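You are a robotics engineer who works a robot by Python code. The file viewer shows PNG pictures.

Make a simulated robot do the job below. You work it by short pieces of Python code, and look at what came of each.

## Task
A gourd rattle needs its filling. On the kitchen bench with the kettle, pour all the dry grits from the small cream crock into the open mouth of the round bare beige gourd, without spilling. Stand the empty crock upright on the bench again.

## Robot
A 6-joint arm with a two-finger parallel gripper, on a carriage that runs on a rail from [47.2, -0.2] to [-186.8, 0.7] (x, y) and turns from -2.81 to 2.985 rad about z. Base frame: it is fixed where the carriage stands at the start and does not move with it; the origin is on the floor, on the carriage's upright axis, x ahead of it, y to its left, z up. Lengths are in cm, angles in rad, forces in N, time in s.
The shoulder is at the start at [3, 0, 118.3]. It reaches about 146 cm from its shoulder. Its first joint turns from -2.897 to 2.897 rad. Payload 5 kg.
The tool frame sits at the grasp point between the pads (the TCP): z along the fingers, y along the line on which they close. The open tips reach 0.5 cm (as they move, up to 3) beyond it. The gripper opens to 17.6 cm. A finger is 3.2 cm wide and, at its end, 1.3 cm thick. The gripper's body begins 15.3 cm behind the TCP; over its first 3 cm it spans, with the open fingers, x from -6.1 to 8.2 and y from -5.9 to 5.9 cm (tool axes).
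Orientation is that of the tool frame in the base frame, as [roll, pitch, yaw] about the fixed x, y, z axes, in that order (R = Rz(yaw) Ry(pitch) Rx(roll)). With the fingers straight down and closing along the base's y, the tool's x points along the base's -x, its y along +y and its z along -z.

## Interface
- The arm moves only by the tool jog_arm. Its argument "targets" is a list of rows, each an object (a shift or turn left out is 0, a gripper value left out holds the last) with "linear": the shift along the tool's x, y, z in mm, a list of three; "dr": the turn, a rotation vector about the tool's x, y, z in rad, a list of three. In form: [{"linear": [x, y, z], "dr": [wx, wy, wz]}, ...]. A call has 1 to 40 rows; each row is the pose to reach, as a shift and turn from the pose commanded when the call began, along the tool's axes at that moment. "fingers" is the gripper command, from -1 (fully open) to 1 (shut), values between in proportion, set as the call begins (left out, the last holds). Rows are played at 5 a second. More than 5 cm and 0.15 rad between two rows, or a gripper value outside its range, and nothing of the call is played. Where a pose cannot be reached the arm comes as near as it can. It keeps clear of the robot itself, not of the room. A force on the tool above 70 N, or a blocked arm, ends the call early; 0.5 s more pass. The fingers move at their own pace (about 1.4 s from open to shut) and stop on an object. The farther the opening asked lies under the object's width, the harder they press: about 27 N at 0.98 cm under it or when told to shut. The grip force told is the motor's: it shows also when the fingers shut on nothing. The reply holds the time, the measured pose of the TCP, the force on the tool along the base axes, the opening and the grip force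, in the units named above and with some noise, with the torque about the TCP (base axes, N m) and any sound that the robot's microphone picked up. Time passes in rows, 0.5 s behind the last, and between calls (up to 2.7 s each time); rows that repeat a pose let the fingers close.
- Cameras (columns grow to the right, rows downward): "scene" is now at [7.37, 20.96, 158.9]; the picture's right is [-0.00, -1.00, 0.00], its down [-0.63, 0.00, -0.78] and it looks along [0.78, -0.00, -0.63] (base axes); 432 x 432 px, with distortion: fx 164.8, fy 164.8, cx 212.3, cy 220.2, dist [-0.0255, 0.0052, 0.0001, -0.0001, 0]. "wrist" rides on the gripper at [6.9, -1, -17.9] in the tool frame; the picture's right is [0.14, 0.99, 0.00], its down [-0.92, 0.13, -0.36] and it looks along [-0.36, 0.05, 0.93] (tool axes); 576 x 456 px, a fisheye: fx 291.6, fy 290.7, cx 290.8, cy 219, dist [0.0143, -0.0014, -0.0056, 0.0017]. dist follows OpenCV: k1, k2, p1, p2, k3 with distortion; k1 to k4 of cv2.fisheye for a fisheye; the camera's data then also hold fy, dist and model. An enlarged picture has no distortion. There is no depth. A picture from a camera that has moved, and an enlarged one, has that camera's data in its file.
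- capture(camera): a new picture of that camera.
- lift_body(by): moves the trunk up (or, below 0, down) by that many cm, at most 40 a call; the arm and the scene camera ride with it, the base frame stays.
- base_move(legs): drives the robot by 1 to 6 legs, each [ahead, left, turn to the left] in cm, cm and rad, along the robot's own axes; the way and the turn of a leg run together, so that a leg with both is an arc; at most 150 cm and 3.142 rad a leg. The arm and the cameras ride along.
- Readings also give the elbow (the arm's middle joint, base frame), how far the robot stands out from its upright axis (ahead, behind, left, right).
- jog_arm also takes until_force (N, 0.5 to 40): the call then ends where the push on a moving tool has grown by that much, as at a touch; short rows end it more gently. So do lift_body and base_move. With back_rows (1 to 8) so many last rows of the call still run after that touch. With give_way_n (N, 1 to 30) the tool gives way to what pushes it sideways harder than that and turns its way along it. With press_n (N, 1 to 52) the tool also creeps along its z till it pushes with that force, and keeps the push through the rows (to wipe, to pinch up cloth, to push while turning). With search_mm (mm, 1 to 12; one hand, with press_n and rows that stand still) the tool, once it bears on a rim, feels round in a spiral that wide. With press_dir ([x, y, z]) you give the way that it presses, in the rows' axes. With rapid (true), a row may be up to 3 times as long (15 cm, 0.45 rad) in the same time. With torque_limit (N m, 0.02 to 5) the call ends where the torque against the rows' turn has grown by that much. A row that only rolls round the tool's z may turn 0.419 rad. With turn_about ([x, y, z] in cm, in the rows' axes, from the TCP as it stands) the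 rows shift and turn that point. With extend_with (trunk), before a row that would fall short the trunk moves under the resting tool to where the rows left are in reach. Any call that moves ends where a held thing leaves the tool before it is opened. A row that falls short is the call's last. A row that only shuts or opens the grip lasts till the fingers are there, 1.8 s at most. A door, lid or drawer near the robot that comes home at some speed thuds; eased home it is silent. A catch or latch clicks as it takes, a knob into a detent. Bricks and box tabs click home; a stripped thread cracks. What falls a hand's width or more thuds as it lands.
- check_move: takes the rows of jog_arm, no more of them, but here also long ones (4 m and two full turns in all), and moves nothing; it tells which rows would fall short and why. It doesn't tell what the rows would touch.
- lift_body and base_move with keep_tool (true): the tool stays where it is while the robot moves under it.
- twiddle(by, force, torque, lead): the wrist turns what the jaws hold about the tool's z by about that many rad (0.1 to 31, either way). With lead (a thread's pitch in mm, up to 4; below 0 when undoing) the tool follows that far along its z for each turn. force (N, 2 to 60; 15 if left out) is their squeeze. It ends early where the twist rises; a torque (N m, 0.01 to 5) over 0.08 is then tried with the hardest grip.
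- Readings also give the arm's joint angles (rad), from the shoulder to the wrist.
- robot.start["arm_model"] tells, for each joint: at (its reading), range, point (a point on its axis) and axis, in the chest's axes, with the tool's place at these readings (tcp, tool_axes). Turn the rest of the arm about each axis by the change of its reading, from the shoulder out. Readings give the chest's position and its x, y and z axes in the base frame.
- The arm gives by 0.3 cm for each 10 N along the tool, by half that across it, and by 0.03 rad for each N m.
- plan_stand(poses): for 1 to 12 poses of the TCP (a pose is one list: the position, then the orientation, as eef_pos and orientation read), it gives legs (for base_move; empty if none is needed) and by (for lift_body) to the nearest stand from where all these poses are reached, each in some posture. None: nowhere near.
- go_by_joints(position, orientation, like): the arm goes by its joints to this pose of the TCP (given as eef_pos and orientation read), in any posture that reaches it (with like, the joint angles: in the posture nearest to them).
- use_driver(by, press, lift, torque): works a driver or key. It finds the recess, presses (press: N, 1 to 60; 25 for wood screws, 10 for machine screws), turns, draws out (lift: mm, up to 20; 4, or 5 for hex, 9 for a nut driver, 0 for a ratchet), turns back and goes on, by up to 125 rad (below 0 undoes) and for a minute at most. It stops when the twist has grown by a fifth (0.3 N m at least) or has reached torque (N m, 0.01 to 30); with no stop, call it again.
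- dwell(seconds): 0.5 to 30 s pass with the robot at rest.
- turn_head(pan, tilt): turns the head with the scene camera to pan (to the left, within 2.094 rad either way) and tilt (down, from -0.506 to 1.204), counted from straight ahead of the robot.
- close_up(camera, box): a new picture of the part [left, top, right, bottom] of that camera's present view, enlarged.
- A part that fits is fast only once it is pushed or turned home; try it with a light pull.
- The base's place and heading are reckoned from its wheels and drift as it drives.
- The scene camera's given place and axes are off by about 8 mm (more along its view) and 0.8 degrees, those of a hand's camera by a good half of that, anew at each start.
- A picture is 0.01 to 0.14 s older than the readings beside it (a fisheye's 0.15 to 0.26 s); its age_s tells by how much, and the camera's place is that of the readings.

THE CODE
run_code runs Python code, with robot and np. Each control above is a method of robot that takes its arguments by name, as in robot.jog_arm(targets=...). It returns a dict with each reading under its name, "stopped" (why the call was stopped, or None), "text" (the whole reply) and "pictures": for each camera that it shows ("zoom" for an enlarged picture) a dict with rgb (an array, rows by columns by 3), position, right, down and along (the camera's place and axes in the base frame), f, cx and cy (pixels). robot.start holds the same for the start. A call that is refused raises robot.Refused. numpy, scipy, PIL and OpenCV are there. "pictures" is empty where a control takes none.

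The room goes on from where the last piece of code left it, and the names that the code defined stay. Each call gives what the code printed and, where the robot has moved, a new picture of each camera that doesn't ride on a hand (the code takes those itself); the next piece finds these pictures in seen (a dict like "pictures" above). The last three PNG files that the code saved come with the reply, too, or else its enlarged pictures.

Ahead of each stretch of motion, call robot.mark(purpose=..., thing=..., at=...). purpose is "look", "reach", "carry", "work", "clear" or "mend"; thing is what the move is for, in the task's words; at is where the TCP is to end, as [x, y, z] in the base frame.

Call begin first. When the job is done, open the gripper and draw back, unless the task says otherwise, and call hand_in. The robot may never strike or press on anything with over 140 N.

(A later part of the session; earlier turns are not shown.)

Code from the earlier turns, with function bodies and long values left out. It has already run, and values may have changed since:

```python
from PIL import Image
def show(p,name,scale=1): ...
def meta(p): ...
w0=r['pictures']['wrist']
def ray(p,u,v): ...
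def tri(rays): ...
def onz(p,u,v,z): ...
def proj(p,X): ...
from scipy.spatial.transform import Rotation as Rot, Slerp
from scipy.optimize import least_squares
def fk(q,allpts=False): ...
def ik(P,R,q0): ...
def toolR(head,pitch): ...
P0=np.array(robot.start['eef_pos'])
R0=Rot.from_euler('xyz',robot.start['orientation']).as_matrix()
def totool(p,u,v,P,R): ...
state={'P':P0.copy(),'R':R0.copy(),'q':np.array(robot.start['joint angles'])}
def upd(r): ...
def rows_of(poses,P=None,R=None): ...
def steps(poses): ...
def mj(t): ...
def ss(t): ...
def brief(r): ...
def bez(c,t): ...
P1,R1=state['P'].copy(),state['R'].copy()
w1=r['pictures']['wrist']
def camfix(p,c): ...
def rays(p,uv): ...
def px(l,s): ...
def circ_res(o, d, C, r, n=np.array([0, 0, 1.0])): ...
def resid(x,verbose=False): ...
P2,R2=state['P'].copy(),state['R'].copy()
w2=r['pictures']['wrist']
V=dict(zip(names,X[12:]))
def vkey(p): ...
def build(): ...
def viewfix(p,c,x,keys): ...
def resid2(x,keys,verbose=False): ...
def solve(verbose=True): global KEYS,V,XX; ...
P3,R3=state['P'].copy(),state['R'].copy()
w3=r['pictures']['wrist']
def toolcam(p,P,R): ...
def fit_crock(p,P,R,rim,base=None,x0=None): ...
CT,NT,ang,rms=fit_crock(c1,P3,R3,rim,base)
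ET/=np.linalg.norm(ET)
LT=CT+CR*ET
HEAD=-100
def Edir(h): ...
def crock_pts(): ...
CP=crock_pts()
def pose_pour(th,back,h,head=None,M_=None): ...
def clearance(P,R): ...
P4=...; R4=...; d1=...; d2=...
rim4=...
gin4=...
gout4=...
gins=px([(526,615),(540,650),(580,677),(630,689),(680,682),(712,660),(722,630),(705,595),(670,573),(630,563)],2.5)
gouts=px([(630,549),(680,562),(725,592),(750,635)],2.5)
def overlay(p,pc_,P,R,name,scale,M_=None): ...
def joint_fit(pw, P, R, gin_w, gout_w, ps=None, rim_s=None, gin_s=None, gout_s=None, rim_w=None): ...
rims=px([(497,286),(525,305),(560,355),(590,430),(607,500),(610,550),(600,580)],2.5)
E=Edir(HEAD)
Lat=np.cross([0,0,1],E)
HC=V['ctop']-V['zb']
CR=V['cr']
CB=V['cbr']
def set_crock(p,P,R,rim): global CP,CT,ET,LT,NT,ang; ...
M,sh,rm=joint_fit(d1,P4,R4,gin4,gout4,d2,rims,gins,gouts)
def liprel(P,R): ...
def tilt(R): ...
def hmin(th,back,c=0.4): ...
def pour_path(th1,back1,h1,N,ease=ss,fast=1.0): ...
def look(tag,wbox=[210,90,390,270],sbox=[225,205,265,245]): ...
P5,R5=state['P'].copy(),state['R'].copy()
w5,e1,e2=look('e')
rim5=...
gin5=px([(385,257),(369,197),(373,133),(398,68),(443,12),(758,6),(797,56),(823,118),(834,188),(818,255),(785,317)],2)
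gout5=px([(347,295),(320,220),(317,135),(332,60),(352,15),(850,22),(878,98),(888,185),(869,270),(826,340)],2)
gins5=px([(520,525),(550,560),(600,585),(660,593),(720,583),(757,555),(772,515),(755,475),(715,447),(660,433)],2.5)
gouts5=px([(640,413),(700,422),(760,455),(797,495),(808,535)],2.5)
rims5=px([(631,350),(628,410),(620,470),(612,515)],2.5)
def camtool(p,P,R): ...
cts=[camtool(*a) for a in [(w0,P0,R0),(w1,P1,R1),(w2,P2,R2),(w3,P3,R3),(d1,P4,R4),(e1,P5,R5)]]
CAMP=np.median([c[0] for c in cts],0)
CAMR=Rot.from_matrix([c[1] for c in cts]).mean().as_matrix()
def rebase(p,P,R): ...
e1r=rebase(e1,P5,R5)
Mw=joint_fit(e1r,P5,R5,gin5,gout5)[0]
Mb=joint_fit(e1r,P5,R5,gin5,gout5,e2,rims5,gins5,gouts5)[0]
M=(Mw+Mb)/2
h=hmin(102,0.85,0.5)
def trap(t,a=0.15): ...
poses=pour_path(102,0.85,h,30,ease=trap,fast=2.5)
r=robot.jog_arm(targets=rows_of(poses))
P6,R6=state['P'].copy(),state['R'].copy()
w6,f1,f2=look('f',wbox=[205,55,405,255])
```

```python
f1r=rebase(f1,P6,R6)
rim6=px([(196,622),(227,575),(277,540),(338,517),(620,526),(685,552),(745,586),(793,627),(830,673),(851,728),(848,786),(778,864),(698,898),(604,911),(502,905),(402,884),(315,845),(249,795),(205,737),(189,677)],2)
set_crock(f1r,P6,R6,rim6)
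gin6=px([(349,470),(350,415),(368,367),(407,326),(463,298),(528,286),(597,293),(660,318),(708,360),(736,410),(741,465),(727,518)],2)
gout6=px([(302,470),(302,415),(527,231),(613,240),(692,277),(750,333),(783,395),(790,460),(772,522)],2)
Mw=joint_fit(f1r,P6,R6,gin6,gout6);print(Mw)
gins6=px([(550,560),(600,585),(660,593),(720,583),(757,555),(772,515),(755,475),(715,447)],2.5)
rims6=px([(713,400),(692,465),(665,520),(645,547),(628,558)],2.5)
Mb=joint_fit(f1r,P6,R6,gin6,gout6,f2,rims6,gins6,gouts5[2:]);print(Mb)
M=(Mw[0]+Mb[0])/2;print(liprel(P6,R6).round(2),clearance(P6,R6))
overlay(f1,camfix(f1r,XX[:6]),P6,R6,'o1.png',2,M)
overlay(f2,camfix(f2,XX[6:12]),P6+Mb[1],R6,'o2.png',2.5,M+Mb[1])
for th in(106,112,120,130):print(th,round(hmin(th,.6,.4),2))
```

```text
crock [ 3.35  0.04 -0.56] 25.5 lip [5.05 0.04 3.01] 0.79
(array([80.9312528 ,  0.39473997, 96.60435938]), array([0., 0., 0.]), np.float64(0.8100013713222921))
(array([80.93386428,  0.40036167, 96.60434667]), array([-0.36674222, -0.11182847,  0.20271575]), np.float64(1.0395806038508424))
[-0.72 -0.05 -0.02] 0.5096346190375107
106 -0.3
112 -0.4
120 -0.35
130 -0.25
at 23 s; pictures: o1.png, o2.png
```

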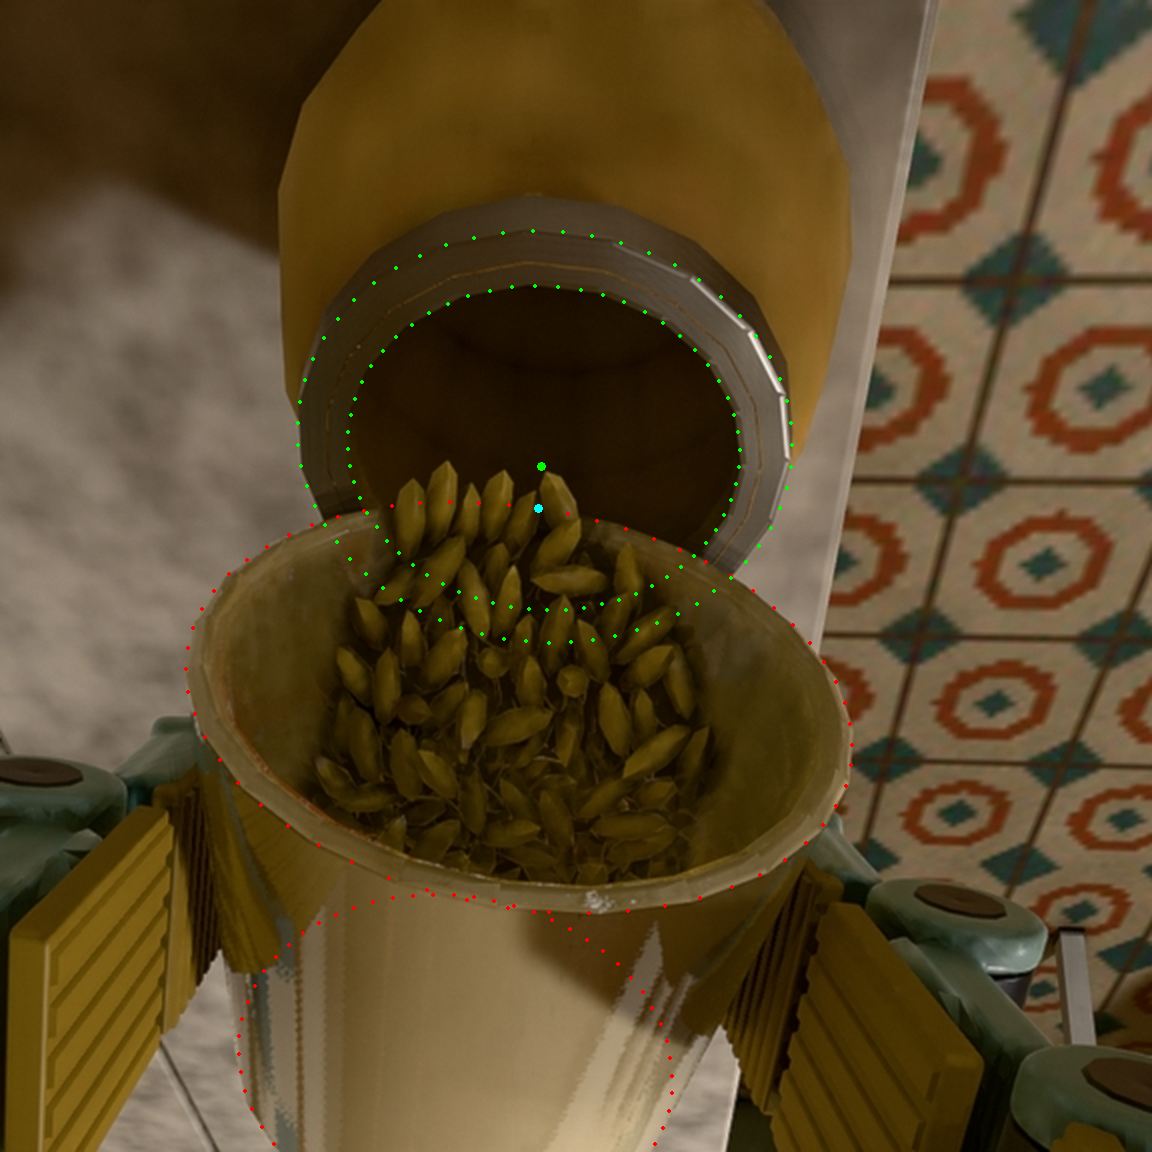

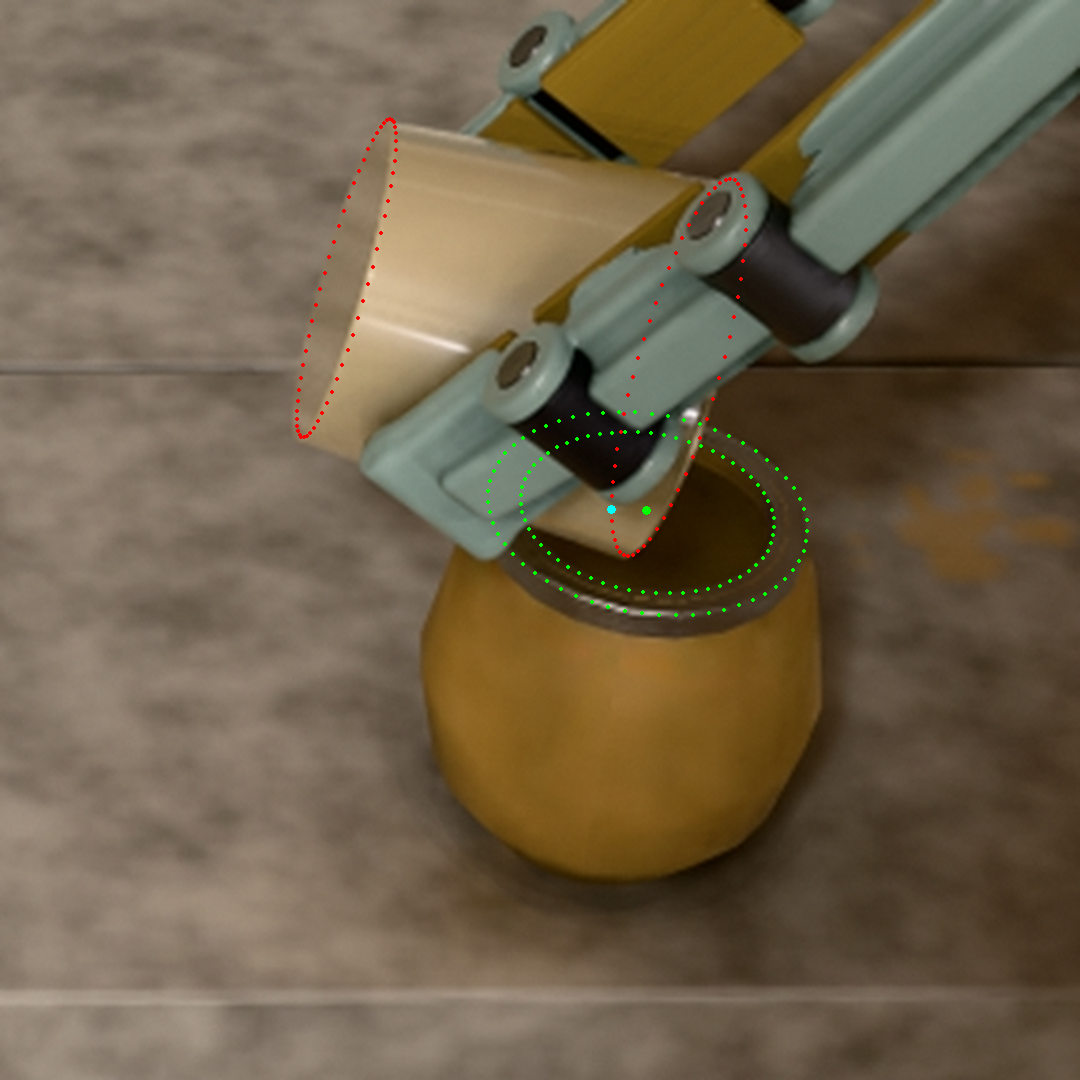

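```python
def pour_path2(th1,l1,N,ease=trap,fast=1.0):
    l0=liprel(state['P'],state['R']);th0=tilt(state['R']);out=[]
    for i in range(1,N+1):
        t=ease(i/N);u=ss(min(1,fast*i/N));th=th0+(th1-th0)*t
        l=l0+(np.array(l1)-l0)*np.array([u,u,t])
        P,R=pose_pour(th,-l[0],l[2]);out.append((P+l[1]*Lat,R))
    return out
poses=pour_path2(110,[-0.7,-0.1,-0.3],36,ease=lambda t:trap(t,.08),fast=3)
print(steps(poses),[float(round(clearance(*p),2)) for p in poses[::4]],clearance(*poses[-1]))
assert min(clearance(*p) for p in poses)>0.3
robot.mark(purpose='work',thing='grits from the crock into the gourd',at=[float(v) for v in poses[-1][0]])
r=robot.jog_arm(targets=rows_of(poses)); upd(r); brief(r)
P7,R7=state['P'].copy(),state['R'].copy()
w7,g1,g2=look('g',wbox=[205,55,405,255])
```

```text
(np.float64(0.026934244161821205), 0.004513689809529424) [0.51, 0.51, 0.51, 0.51, 0.51, 0.51, 0.51, 0.48, 0.45] 0.4398117947177106
{'time_s': 30.7, 'stopped': None, 'eef_pos': [81.39, 2.34, 102.08], 'orientation': [3.137, 0.8, -1.75], 'ft_force': [0.2, -0.9, -2.0], 'moment': [0.03, 0.04, 0.03], 'width': 7.44, 'grasp_force': 26.6, 'joint angles': [0.279, 0.757, 0.0, 1.813, 1.019, 0.993, -2.443]}
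["joints allow a turn about the tool's z of: [5.411, -0.524]"]
lip rel [-0.63  0.05 -0.25] tilt 110.3
at 31 s; pictures: scene, gw.png, ga.png, gb.png
```

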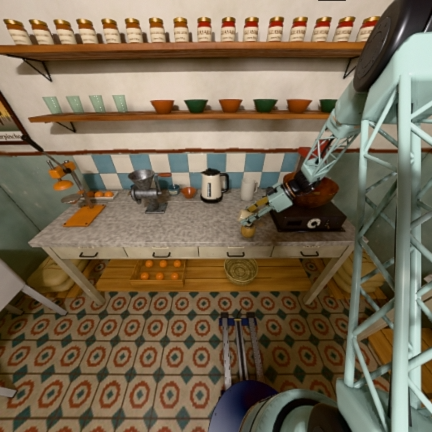

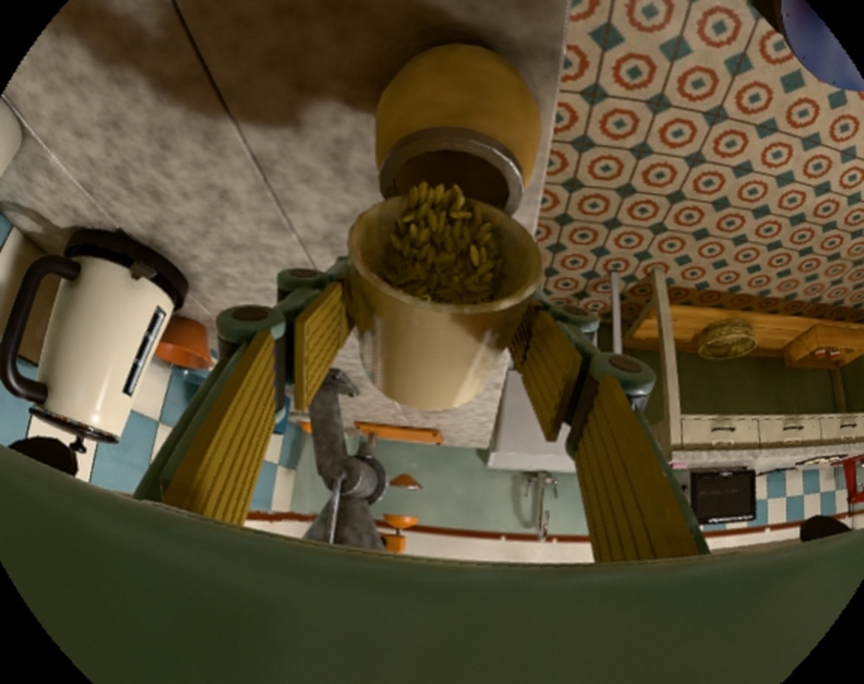

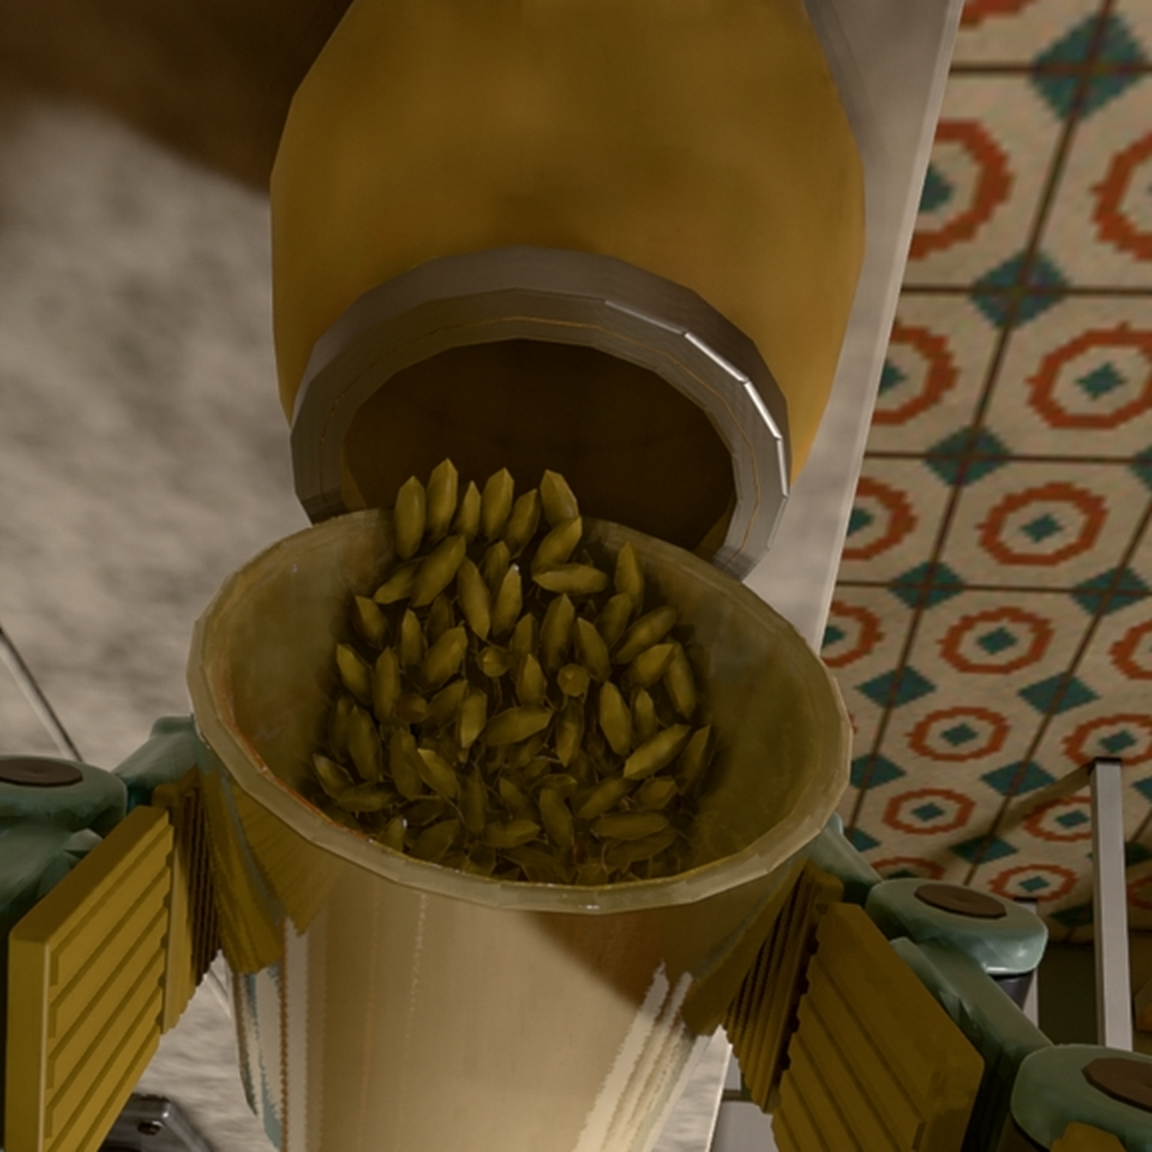

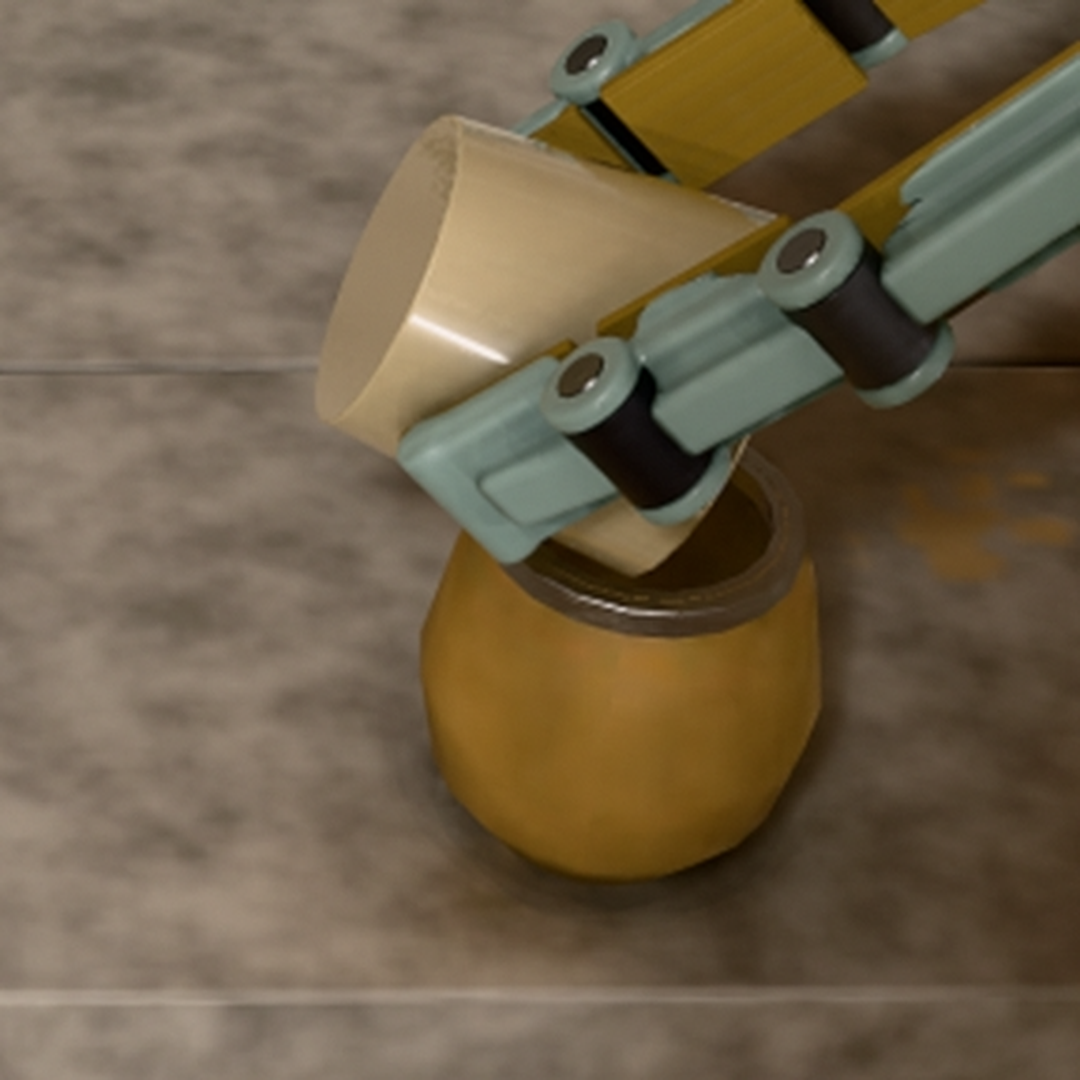

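```python
g1r=rebase(g1,P7,R7)
set_crock(g1r,P7,R7,rim6)
gin7=px([(344,487),(342,447),(358,405),(398,371),(455,348),(521,338),(590,345),(654,368),(703,406),(731,452),(736,497),(722,540)],2)
gout7=px([(519,288),(606,300),(686,333),(745,381),(780,437),(787,495),(769,548)],2)
Mw=joint_fit(g1r,P7,R7,gin7,gout7);print(Mw)
gins7=px([(600,585),(660,593),(720,583),(757,555),(772,515),(755,475)],2.5)
rims7=px([(751,437),(722,495),(685,543),(655,568),(635,576)],2.5)
Mb=joint_fit(g1r,P7,R7,gin7,gout7,g2,rims7,gins7,gouts5[3:]);print(Mb)
M=(Mw[0]+Mb[0])/2;print(liprel(P7,R7).round(2),clearance(P7,R7))
poses=pour_path2(119,[-0.9,-0.08,-0.3],40,ease=lambda t:trap(t,.08),fast=2)
print(steps(poses),[float(round(clearance(*p),2)) for p in poses[::4]],clearance(*poses[-1]))
assert min(clearance(*p) for p in poses)>0.28
robot.mark(purpose='work',thing='grits from the crock into the gourd',at=[float(v) for v in poses[-1][0]])
r=robot.jog_arm(targets=rows_of(poses)); upd(r); brief(r)
P8,R8=state['P'].copy(),state['R'].copy()
w8,i1,i2=look('i',wbox=[205,55,405,255])
```

```text
crock [ 3.35  0.04 -0.56] 25.5 lip [5.05 0.04 3.01] 0.79
(array([81.05653882,  0.30842823, 96.72975803]), array([0., 0., 0.]), np.float64(0.5612914515243074))
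(array([81.05997845,  0.30896211, 96.73496959]), array([-0.24463066, -0.1240407 , -0.15035625]), np.float64(0.8752604793915865))
[-0.7  -0.09 -0.38] 0.3789469128711738
(np.float64(0.02461687177563742), 0.004113305946310414) [0.37, 0.37, 0.37, 0.38, 0.38, 0.38, 0.38, 0.39, 0.39, 0.39] 0.3952992136350842
{'time_s': 38.9, 'stopped': None, 'eef_pos': [81.04, 1.58, 102.32], 'orientation': [-3.141, 0.951, -1.747], 'ft_force': [-0.1, 0.1, -1.6], 'moment': [0.0, 0.03, -0.01], 'width': 7.44, 'grasp_force': 26.1, 'joint angles': [0.33, 0.805, 0.0, 1.812, 1.112, 1.115, -2.557]}
["joints allow a turn about the tool's z of: [5.585, -0.349]"]
lip rel [-0.77 -0.28 -0.28] tilt 119.0
at 39 s; pictures: scene, iw.png, ia.png, ib.png
```

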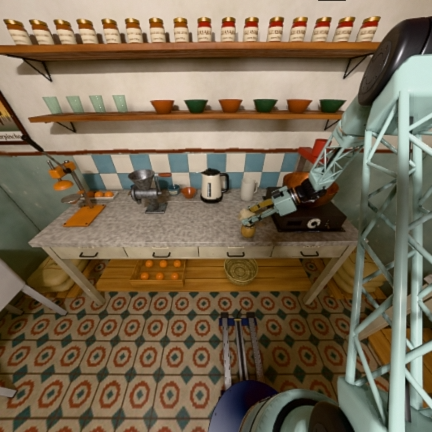

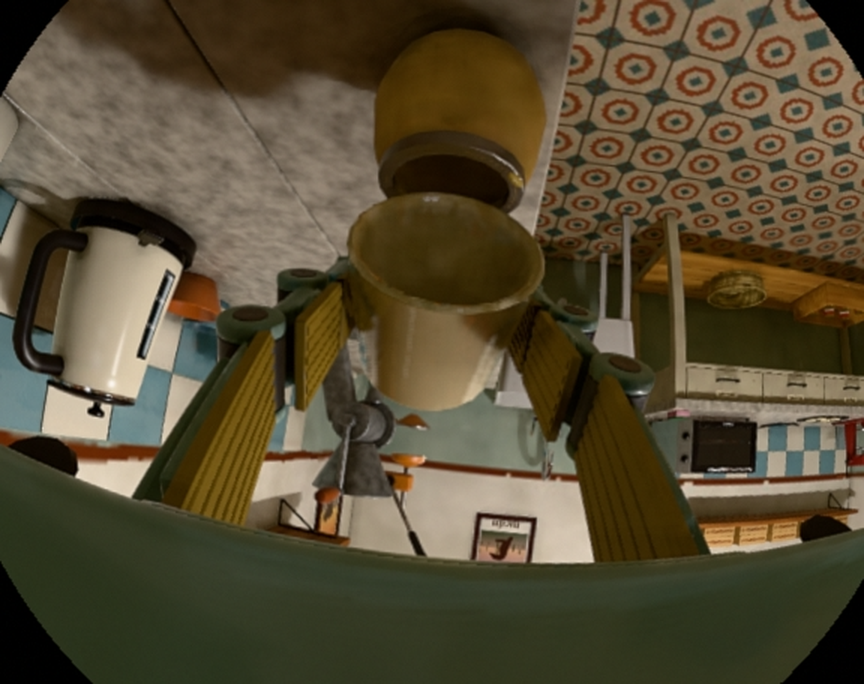

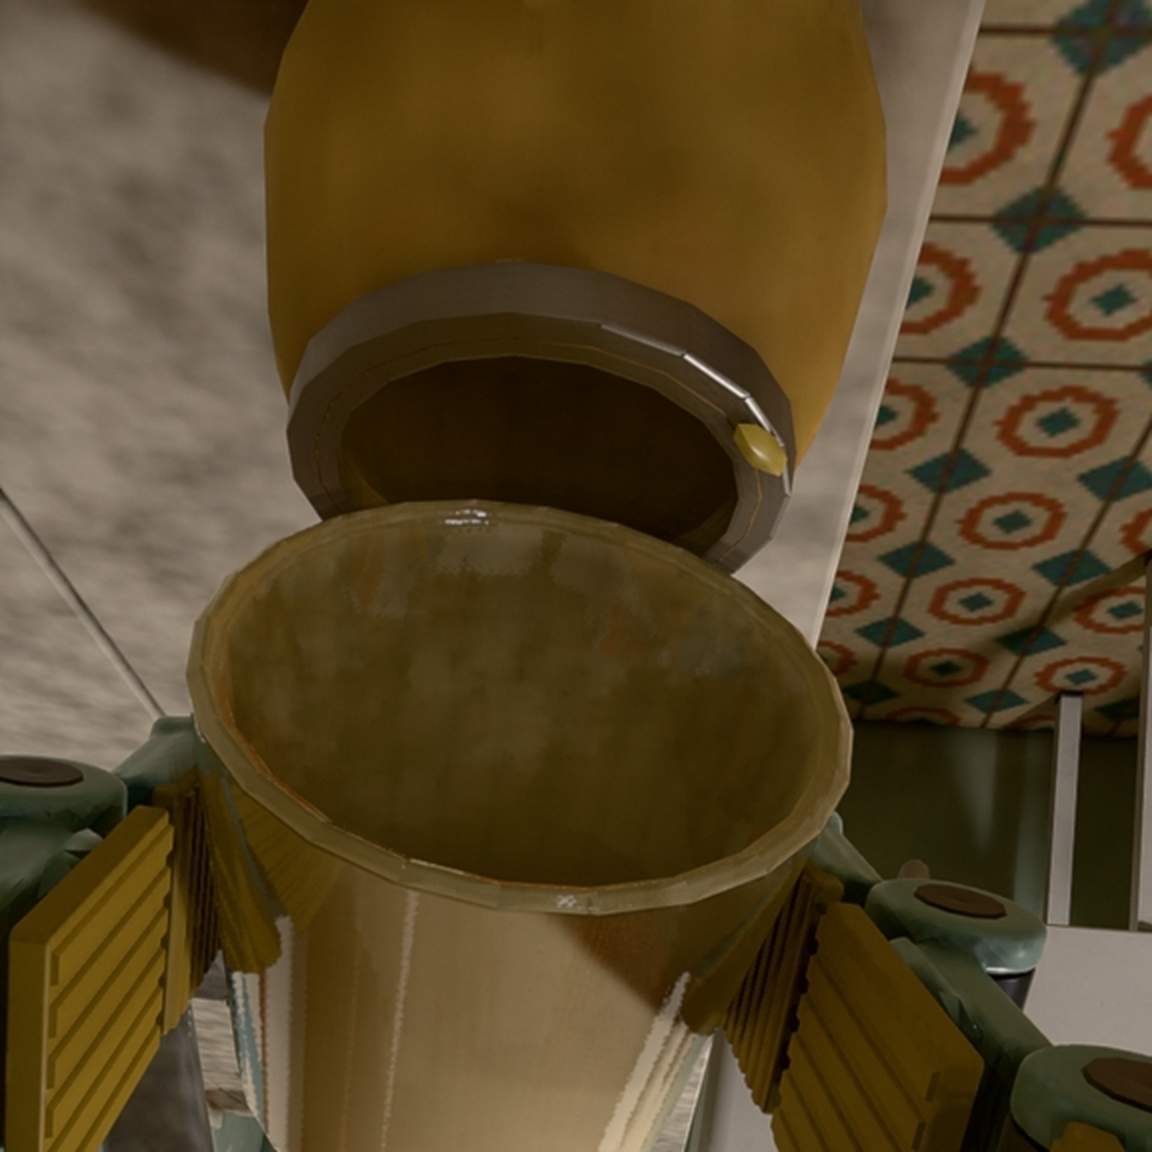

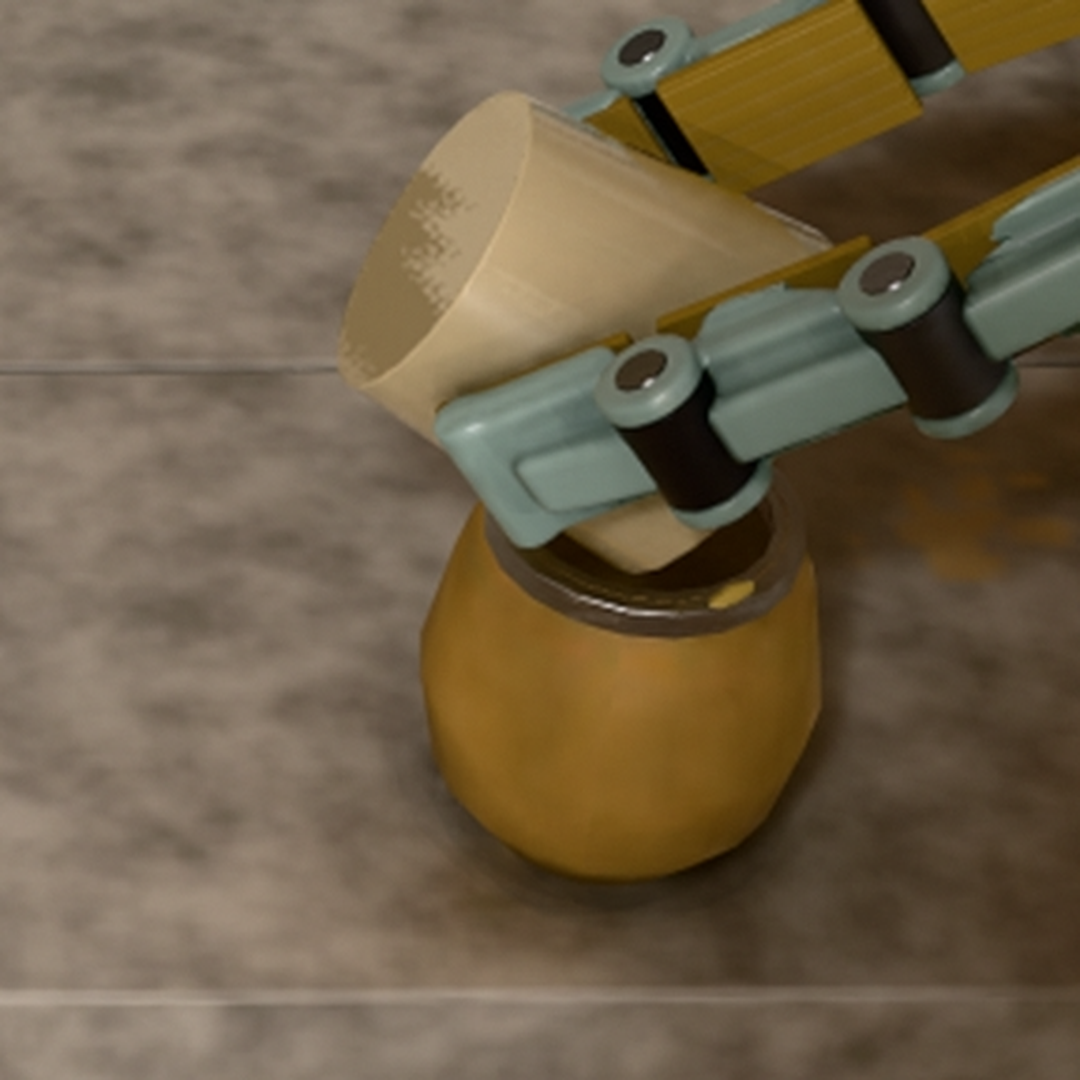

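```python
a=robot.close_up(camera='scene',box=[205,195,295,285])['pictures']['zoom']; show(a,'j1.png',2.5); j1=a
a=robot.close_up(camera='wrist',box=[190,0,440,250])['pictures']['zoom']; show(a,'j2.png',2); j2=a
a=robot.close_up(camera='scene',box=[200,270,300,370])['pictures']['zoom']; show(a,'j3.png',2.5); j3=a
i1r=rebase(i1,P8,R8)
gin8=px([(337,465),(341,432),(357,403),(395,377),(452,360),(518,355),(587,362),(652,385),(703,419),(737,497),(727,528)],2)
gout8=px([(515,311),(601,324),(684,354),(747,398),(789,495),(773,538)],2)
Mw=joint_fit(i1r,P8,R8,gin8,gout8);print(Mw)
Mx=Mw[0];qq=camfix(i1r,XX[:6])
for zz in (.15,.25,.35):
    g=onz(qq,761/2,449/2,Mx[2]+zz)-Mx;print('wrist',g.round(2),np.hypot(*g[:2]).round(2),(g@E).round(2),(g@Lat).round(2))
qs=camfix(i2,XX[6:12]);c0=onz(qs,646/2.5,511/2.5,Mx[2])
for zz in (.15,.25,.35):
    g=onz(qs,732/2.5,595/2.5,Mx[2]+zz)-c0;print('scene',g.round(2),np.hypot(*g[:2]).round(2))
```

```text
(array([8.08583886e+01, 7.17395061e-02, 9.68142872e+01]), array([0., 0., 0.]), np.float64(0.4007010500214037))
wrist [-2.83 -1.24  0.15] 3.09 1.72 -2.57
wrist [-2.82 -1.39  0.25] 3.14 1.86 -2.54
wrist [-2.82 -1.53  0.35] 3.2 2.0 -2.51
scene [-2.84 -1.22  0.15] 3.09
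scene [-2.96 -1.18  0.25] 3.18
scene [-3.07 -1.14  0.35] 3.28
at 39 s; pictures: j1.png, j2.png, j3.png
```

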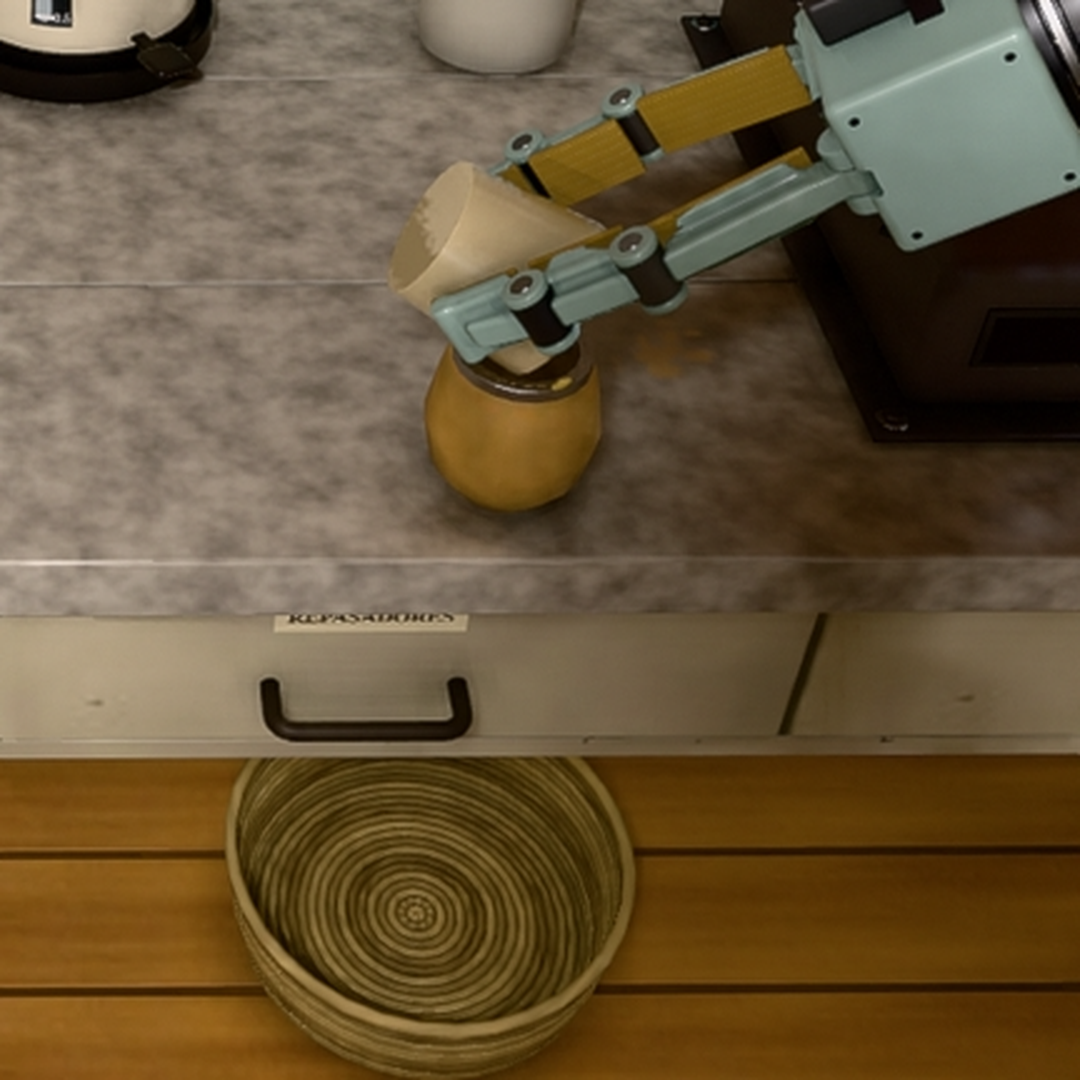

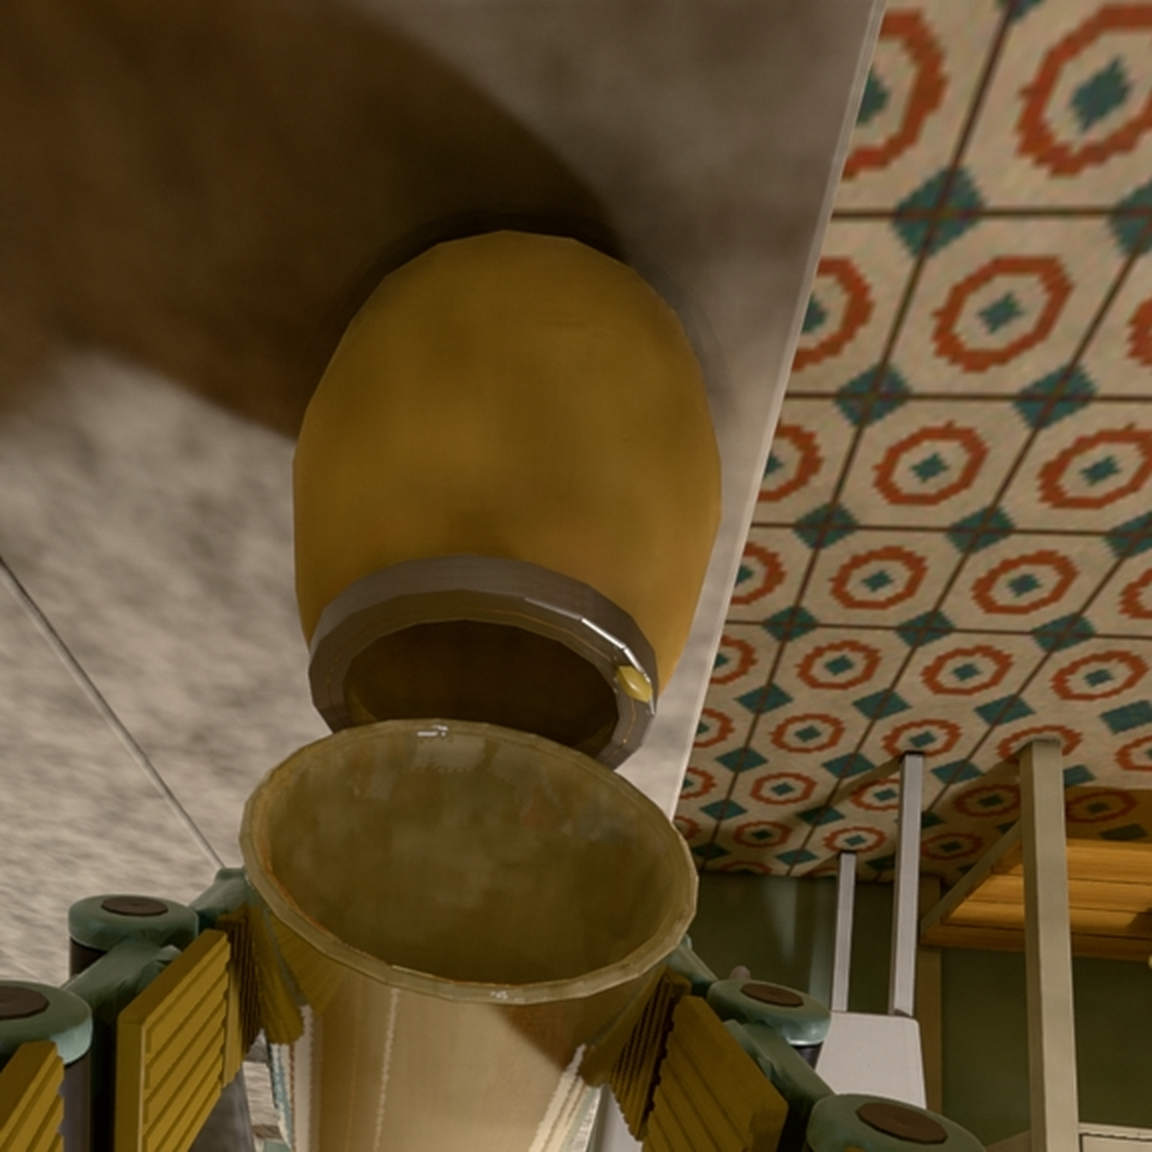

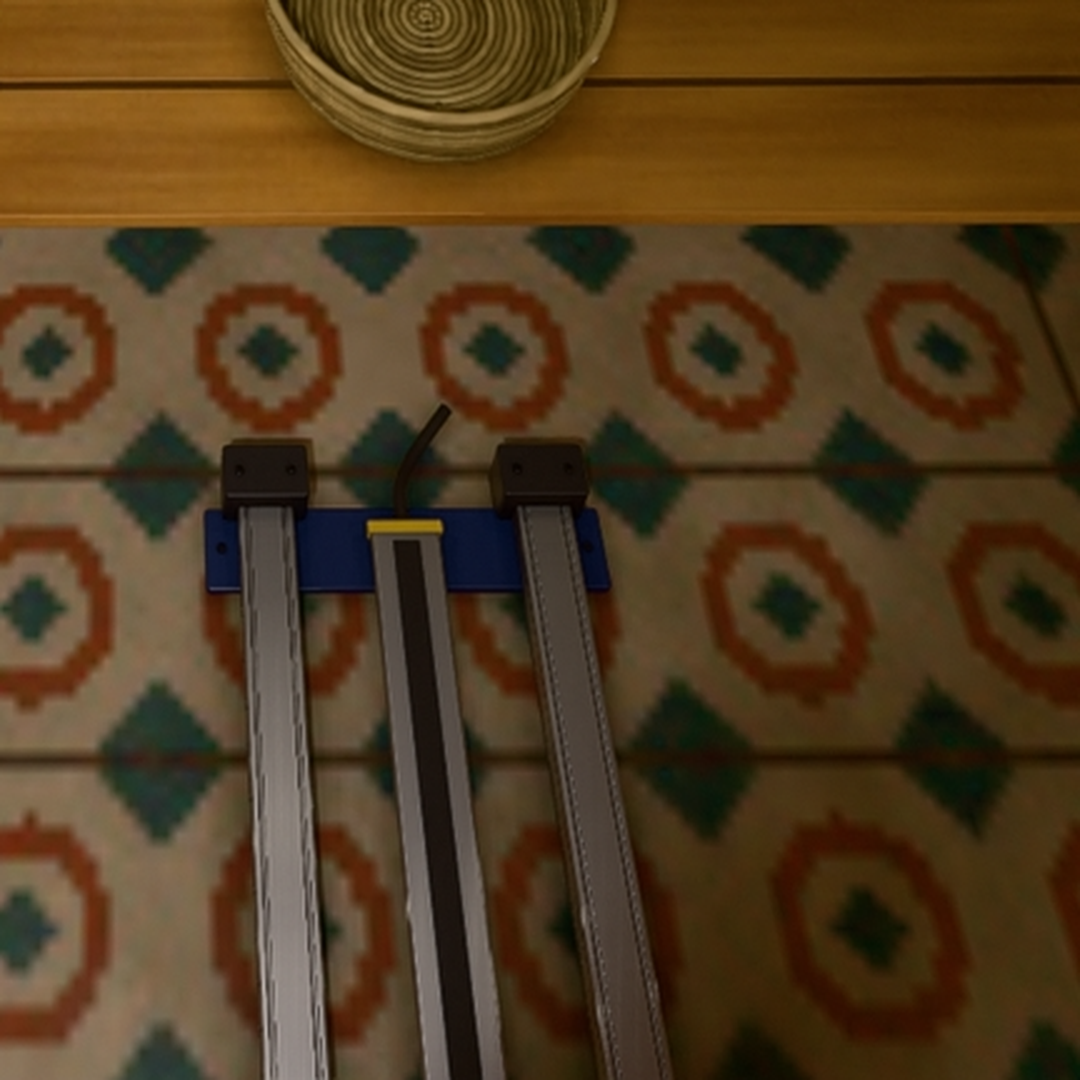

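```python
k1=robot.close_up(camera='wrist',box=[232,125,362,215])['pictures']['zoom']
im=(np.clip((k1['rgb']/255.)*2.2,0,1)**.8*255).astype(np.uint8);Image.fromarray(im).resize((im.shape[1]*2,im.shape[0]*2),Image.LANCZOS).save('k1.png')
k2=robot.close_up(camera='wrist',box=[318,100,368,150])['pictures']['zoom'];show(k2,'k2.png',1.5)
q=toolcam(i1r,P8,R8)
for u,v in [(330,815),(420,858),(500,880),(600,884),(700,866)]:
    o,d=ray(q,u/2,v/2)
    for t in np.arange(15,30,.02):
        Y=o+d*t-CT;h=Y@NT;rr=np.linalg.norm(Y-h*NT)
        if h<-1 and rr>CR-.3+h*(CR-CB)/HC: print('seen down to',round(-h,2),'lateral',round(Y[1],2));break
print(HC)
```

```text
seen down to 4.56 lateral -2.43
seen down to 5.91 lateral -1.0
seen down to 6.25 lateral 0.36
seen down to 5.51 lateral 1.91
seen down to 3.75 lateral 3.07
6.967817082086427
at 39 s; pictures: k1.png, k2.png
```

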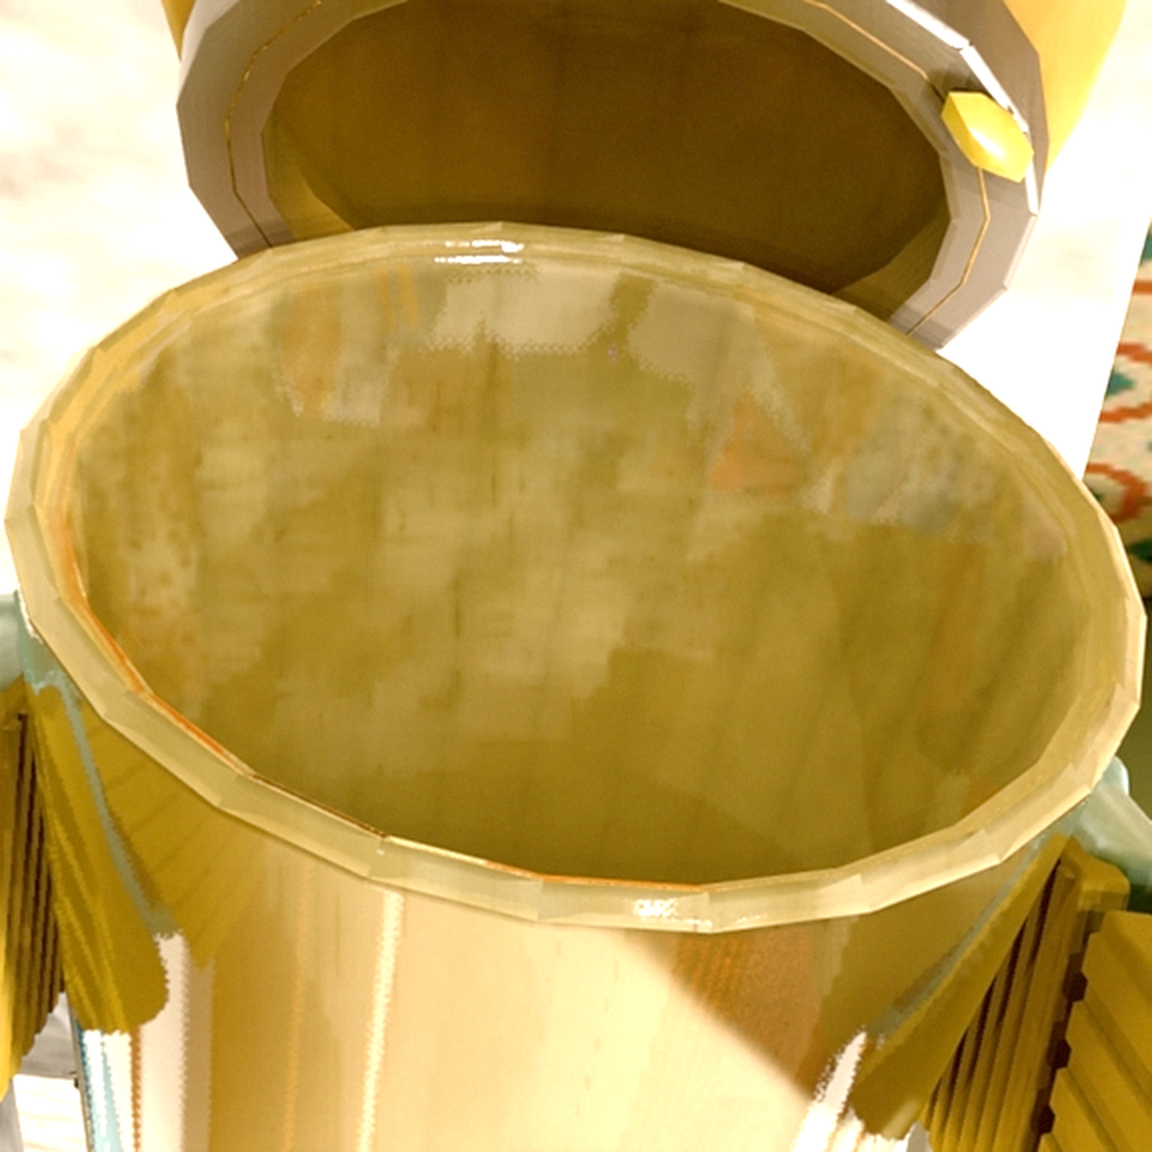

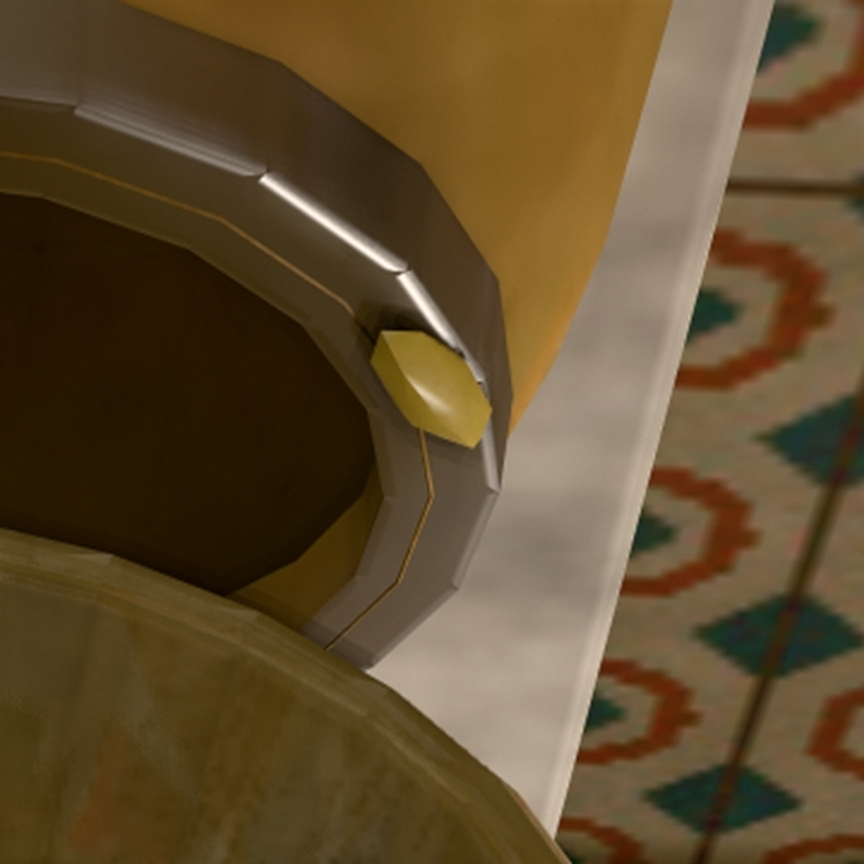

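```python
M=np.array([80.87,0.18,96.70])
gdir=np.array([-2.84,-1.23,0]);gdir/=np.linalg.norm(gdir);GR=M+3.09*gdir+np.array([0,0,.2])
FT=CT-HC*NT
def pose_foot(F,head):
    R=toolR(head,ang);return F-R@FT,R
Pe,Re=pose_foot(M+gdir*(3.3+0.75+CB)+np.array([0,0,0.45]),-90)
Ps=state['P'].copy();th0=tilt(state['R']);N=26
ctrl=[Ps,Ps+np.array([0,0,4.5]),Pe+np.array([0,0,4.5]),Pe]
poses=[]
for i in range(1,N+1):
    t=ss(i/N);u=ss(np.clip((i/N-.04)/.92,0,1))
    poses.append((bez(ctrl,t),toolR(HEAD+(-90-HEAD)*u,ang+th0*(1-u))))
print(Pe,steps(poses));print([float(round(clearance(*p),1)) for p in poses]);print([float(round(np.linalg.norm(CP@p[1].T+p[0]-GR,axis=1).min(),1)) for p in poses])
qq=state['q']
for p,r_ in poses[::5]+[poses[-1]]:
    qq,e=ik(p,r_,qq);print(p.round(1),qq.round(2),fk(qq,1)[2][5].round(0))
ck=robot.check_move(targets=rows_of(poses))['text'];print(ck)
assert 'every row is in reach' in ck and min(clearance(*p) for p in poses)>0.35
robot.mark(purpose='mend',thing='the grain left on the rim of the gourd',at=[float(v) for v in Pe])
r=robot.jog_arm(targets=rows_of(poses)); upd(r); brief(r)
P9,R9=state['P'].copy(),state['R'].copy()
w9,m1,m2=look('m',wbox=[140,180,340,380],sbox=[228,205,278,255])
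```

```text
[ 74.10257888  -1.82483338 100.85562112] (np.float64(0.687643680614522), 0.13037425423950694)
[0.5, 0.6, 0.9, 1.2, 1.5, 1.9, 2.3, 2.7, 3.3, 3.4, 3.1, 2.9, 2.6, 2.4, 2.3, 2.3, 2.3, 2.3, 2.2, 2.0, 1.7, 1.4, 1.1, 0.9, 0.8, 0.8]
[2.2, 2.2, 2.2, 2.1, 2.0, 2.0, 2.2, 2.7, 3.2, 3.6, 3.7, 3.5, 3.0, 2.4, 2.1, 2.2, 2.4, 2.4, 2.2, 1.9, 1.6, 1.3, 1.1, 1.0, 0.9, 0.9]
[ 81.    1.6 102.4] [ 0.33  0.81  0.    1.81  1.11  1.12 -2.55] [ 76. -25. 122.]
[ 80.7   1.4 103.8] [ 0.27  0.72  0.    1.8   0.92  0.97 -2.36] [ 77. -20. 129.]
[ 78.7   0.5 105. ] [ 0.07  0.6   0.    1.8   0.25  0.75 -1.72] [ 78.  -5. 138.]
[ 75.9  -1.  104.2] [-0.19  0.64  0.    1.83 -0.6   0.89 -0.89] [ 77.  14. 134.]
[ 74.3  -1.7 102.1] [-0.34  0.81  0.    1.84 -0.98  1.2  -0.5 ] [ 75.  26. 121.]
[ 74.1  -1.8 100.9] [-0.38  0.88  0.    1.83 -1.05  1.31 -0.41] [ 74.  28. 115.]
[ 74.1  -1.8 100.9] [-0.38  0.88  0.    1.83 -1.05  1.31 -0.41] [ 74.  28. 115.]
every row is in reach
{'time_s': 44.2, 'stopped': None, 'eef_pos': [74.15, -1.82, 100.76], 'orientation': [-3.129, -1.128, -1.579], 'ft_force': [0.1, 0.6, -1.4], 'moment': [-0.06, -0.01, -0.02], 'width': 7.44, 'grasp_force': 26.0, 'joint angles': [-0.38, 0.881, 0.0, 1.836, -1.054, 1.311, -0.401]}
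["joints allow a turn about the tool's z of: [3.316, -2.618]"]
lip rel [ 7.96 -5.47  7.33] tilt -0.1
at 44 s; pictures: scene, mw.png, ma.png, mb.png
```

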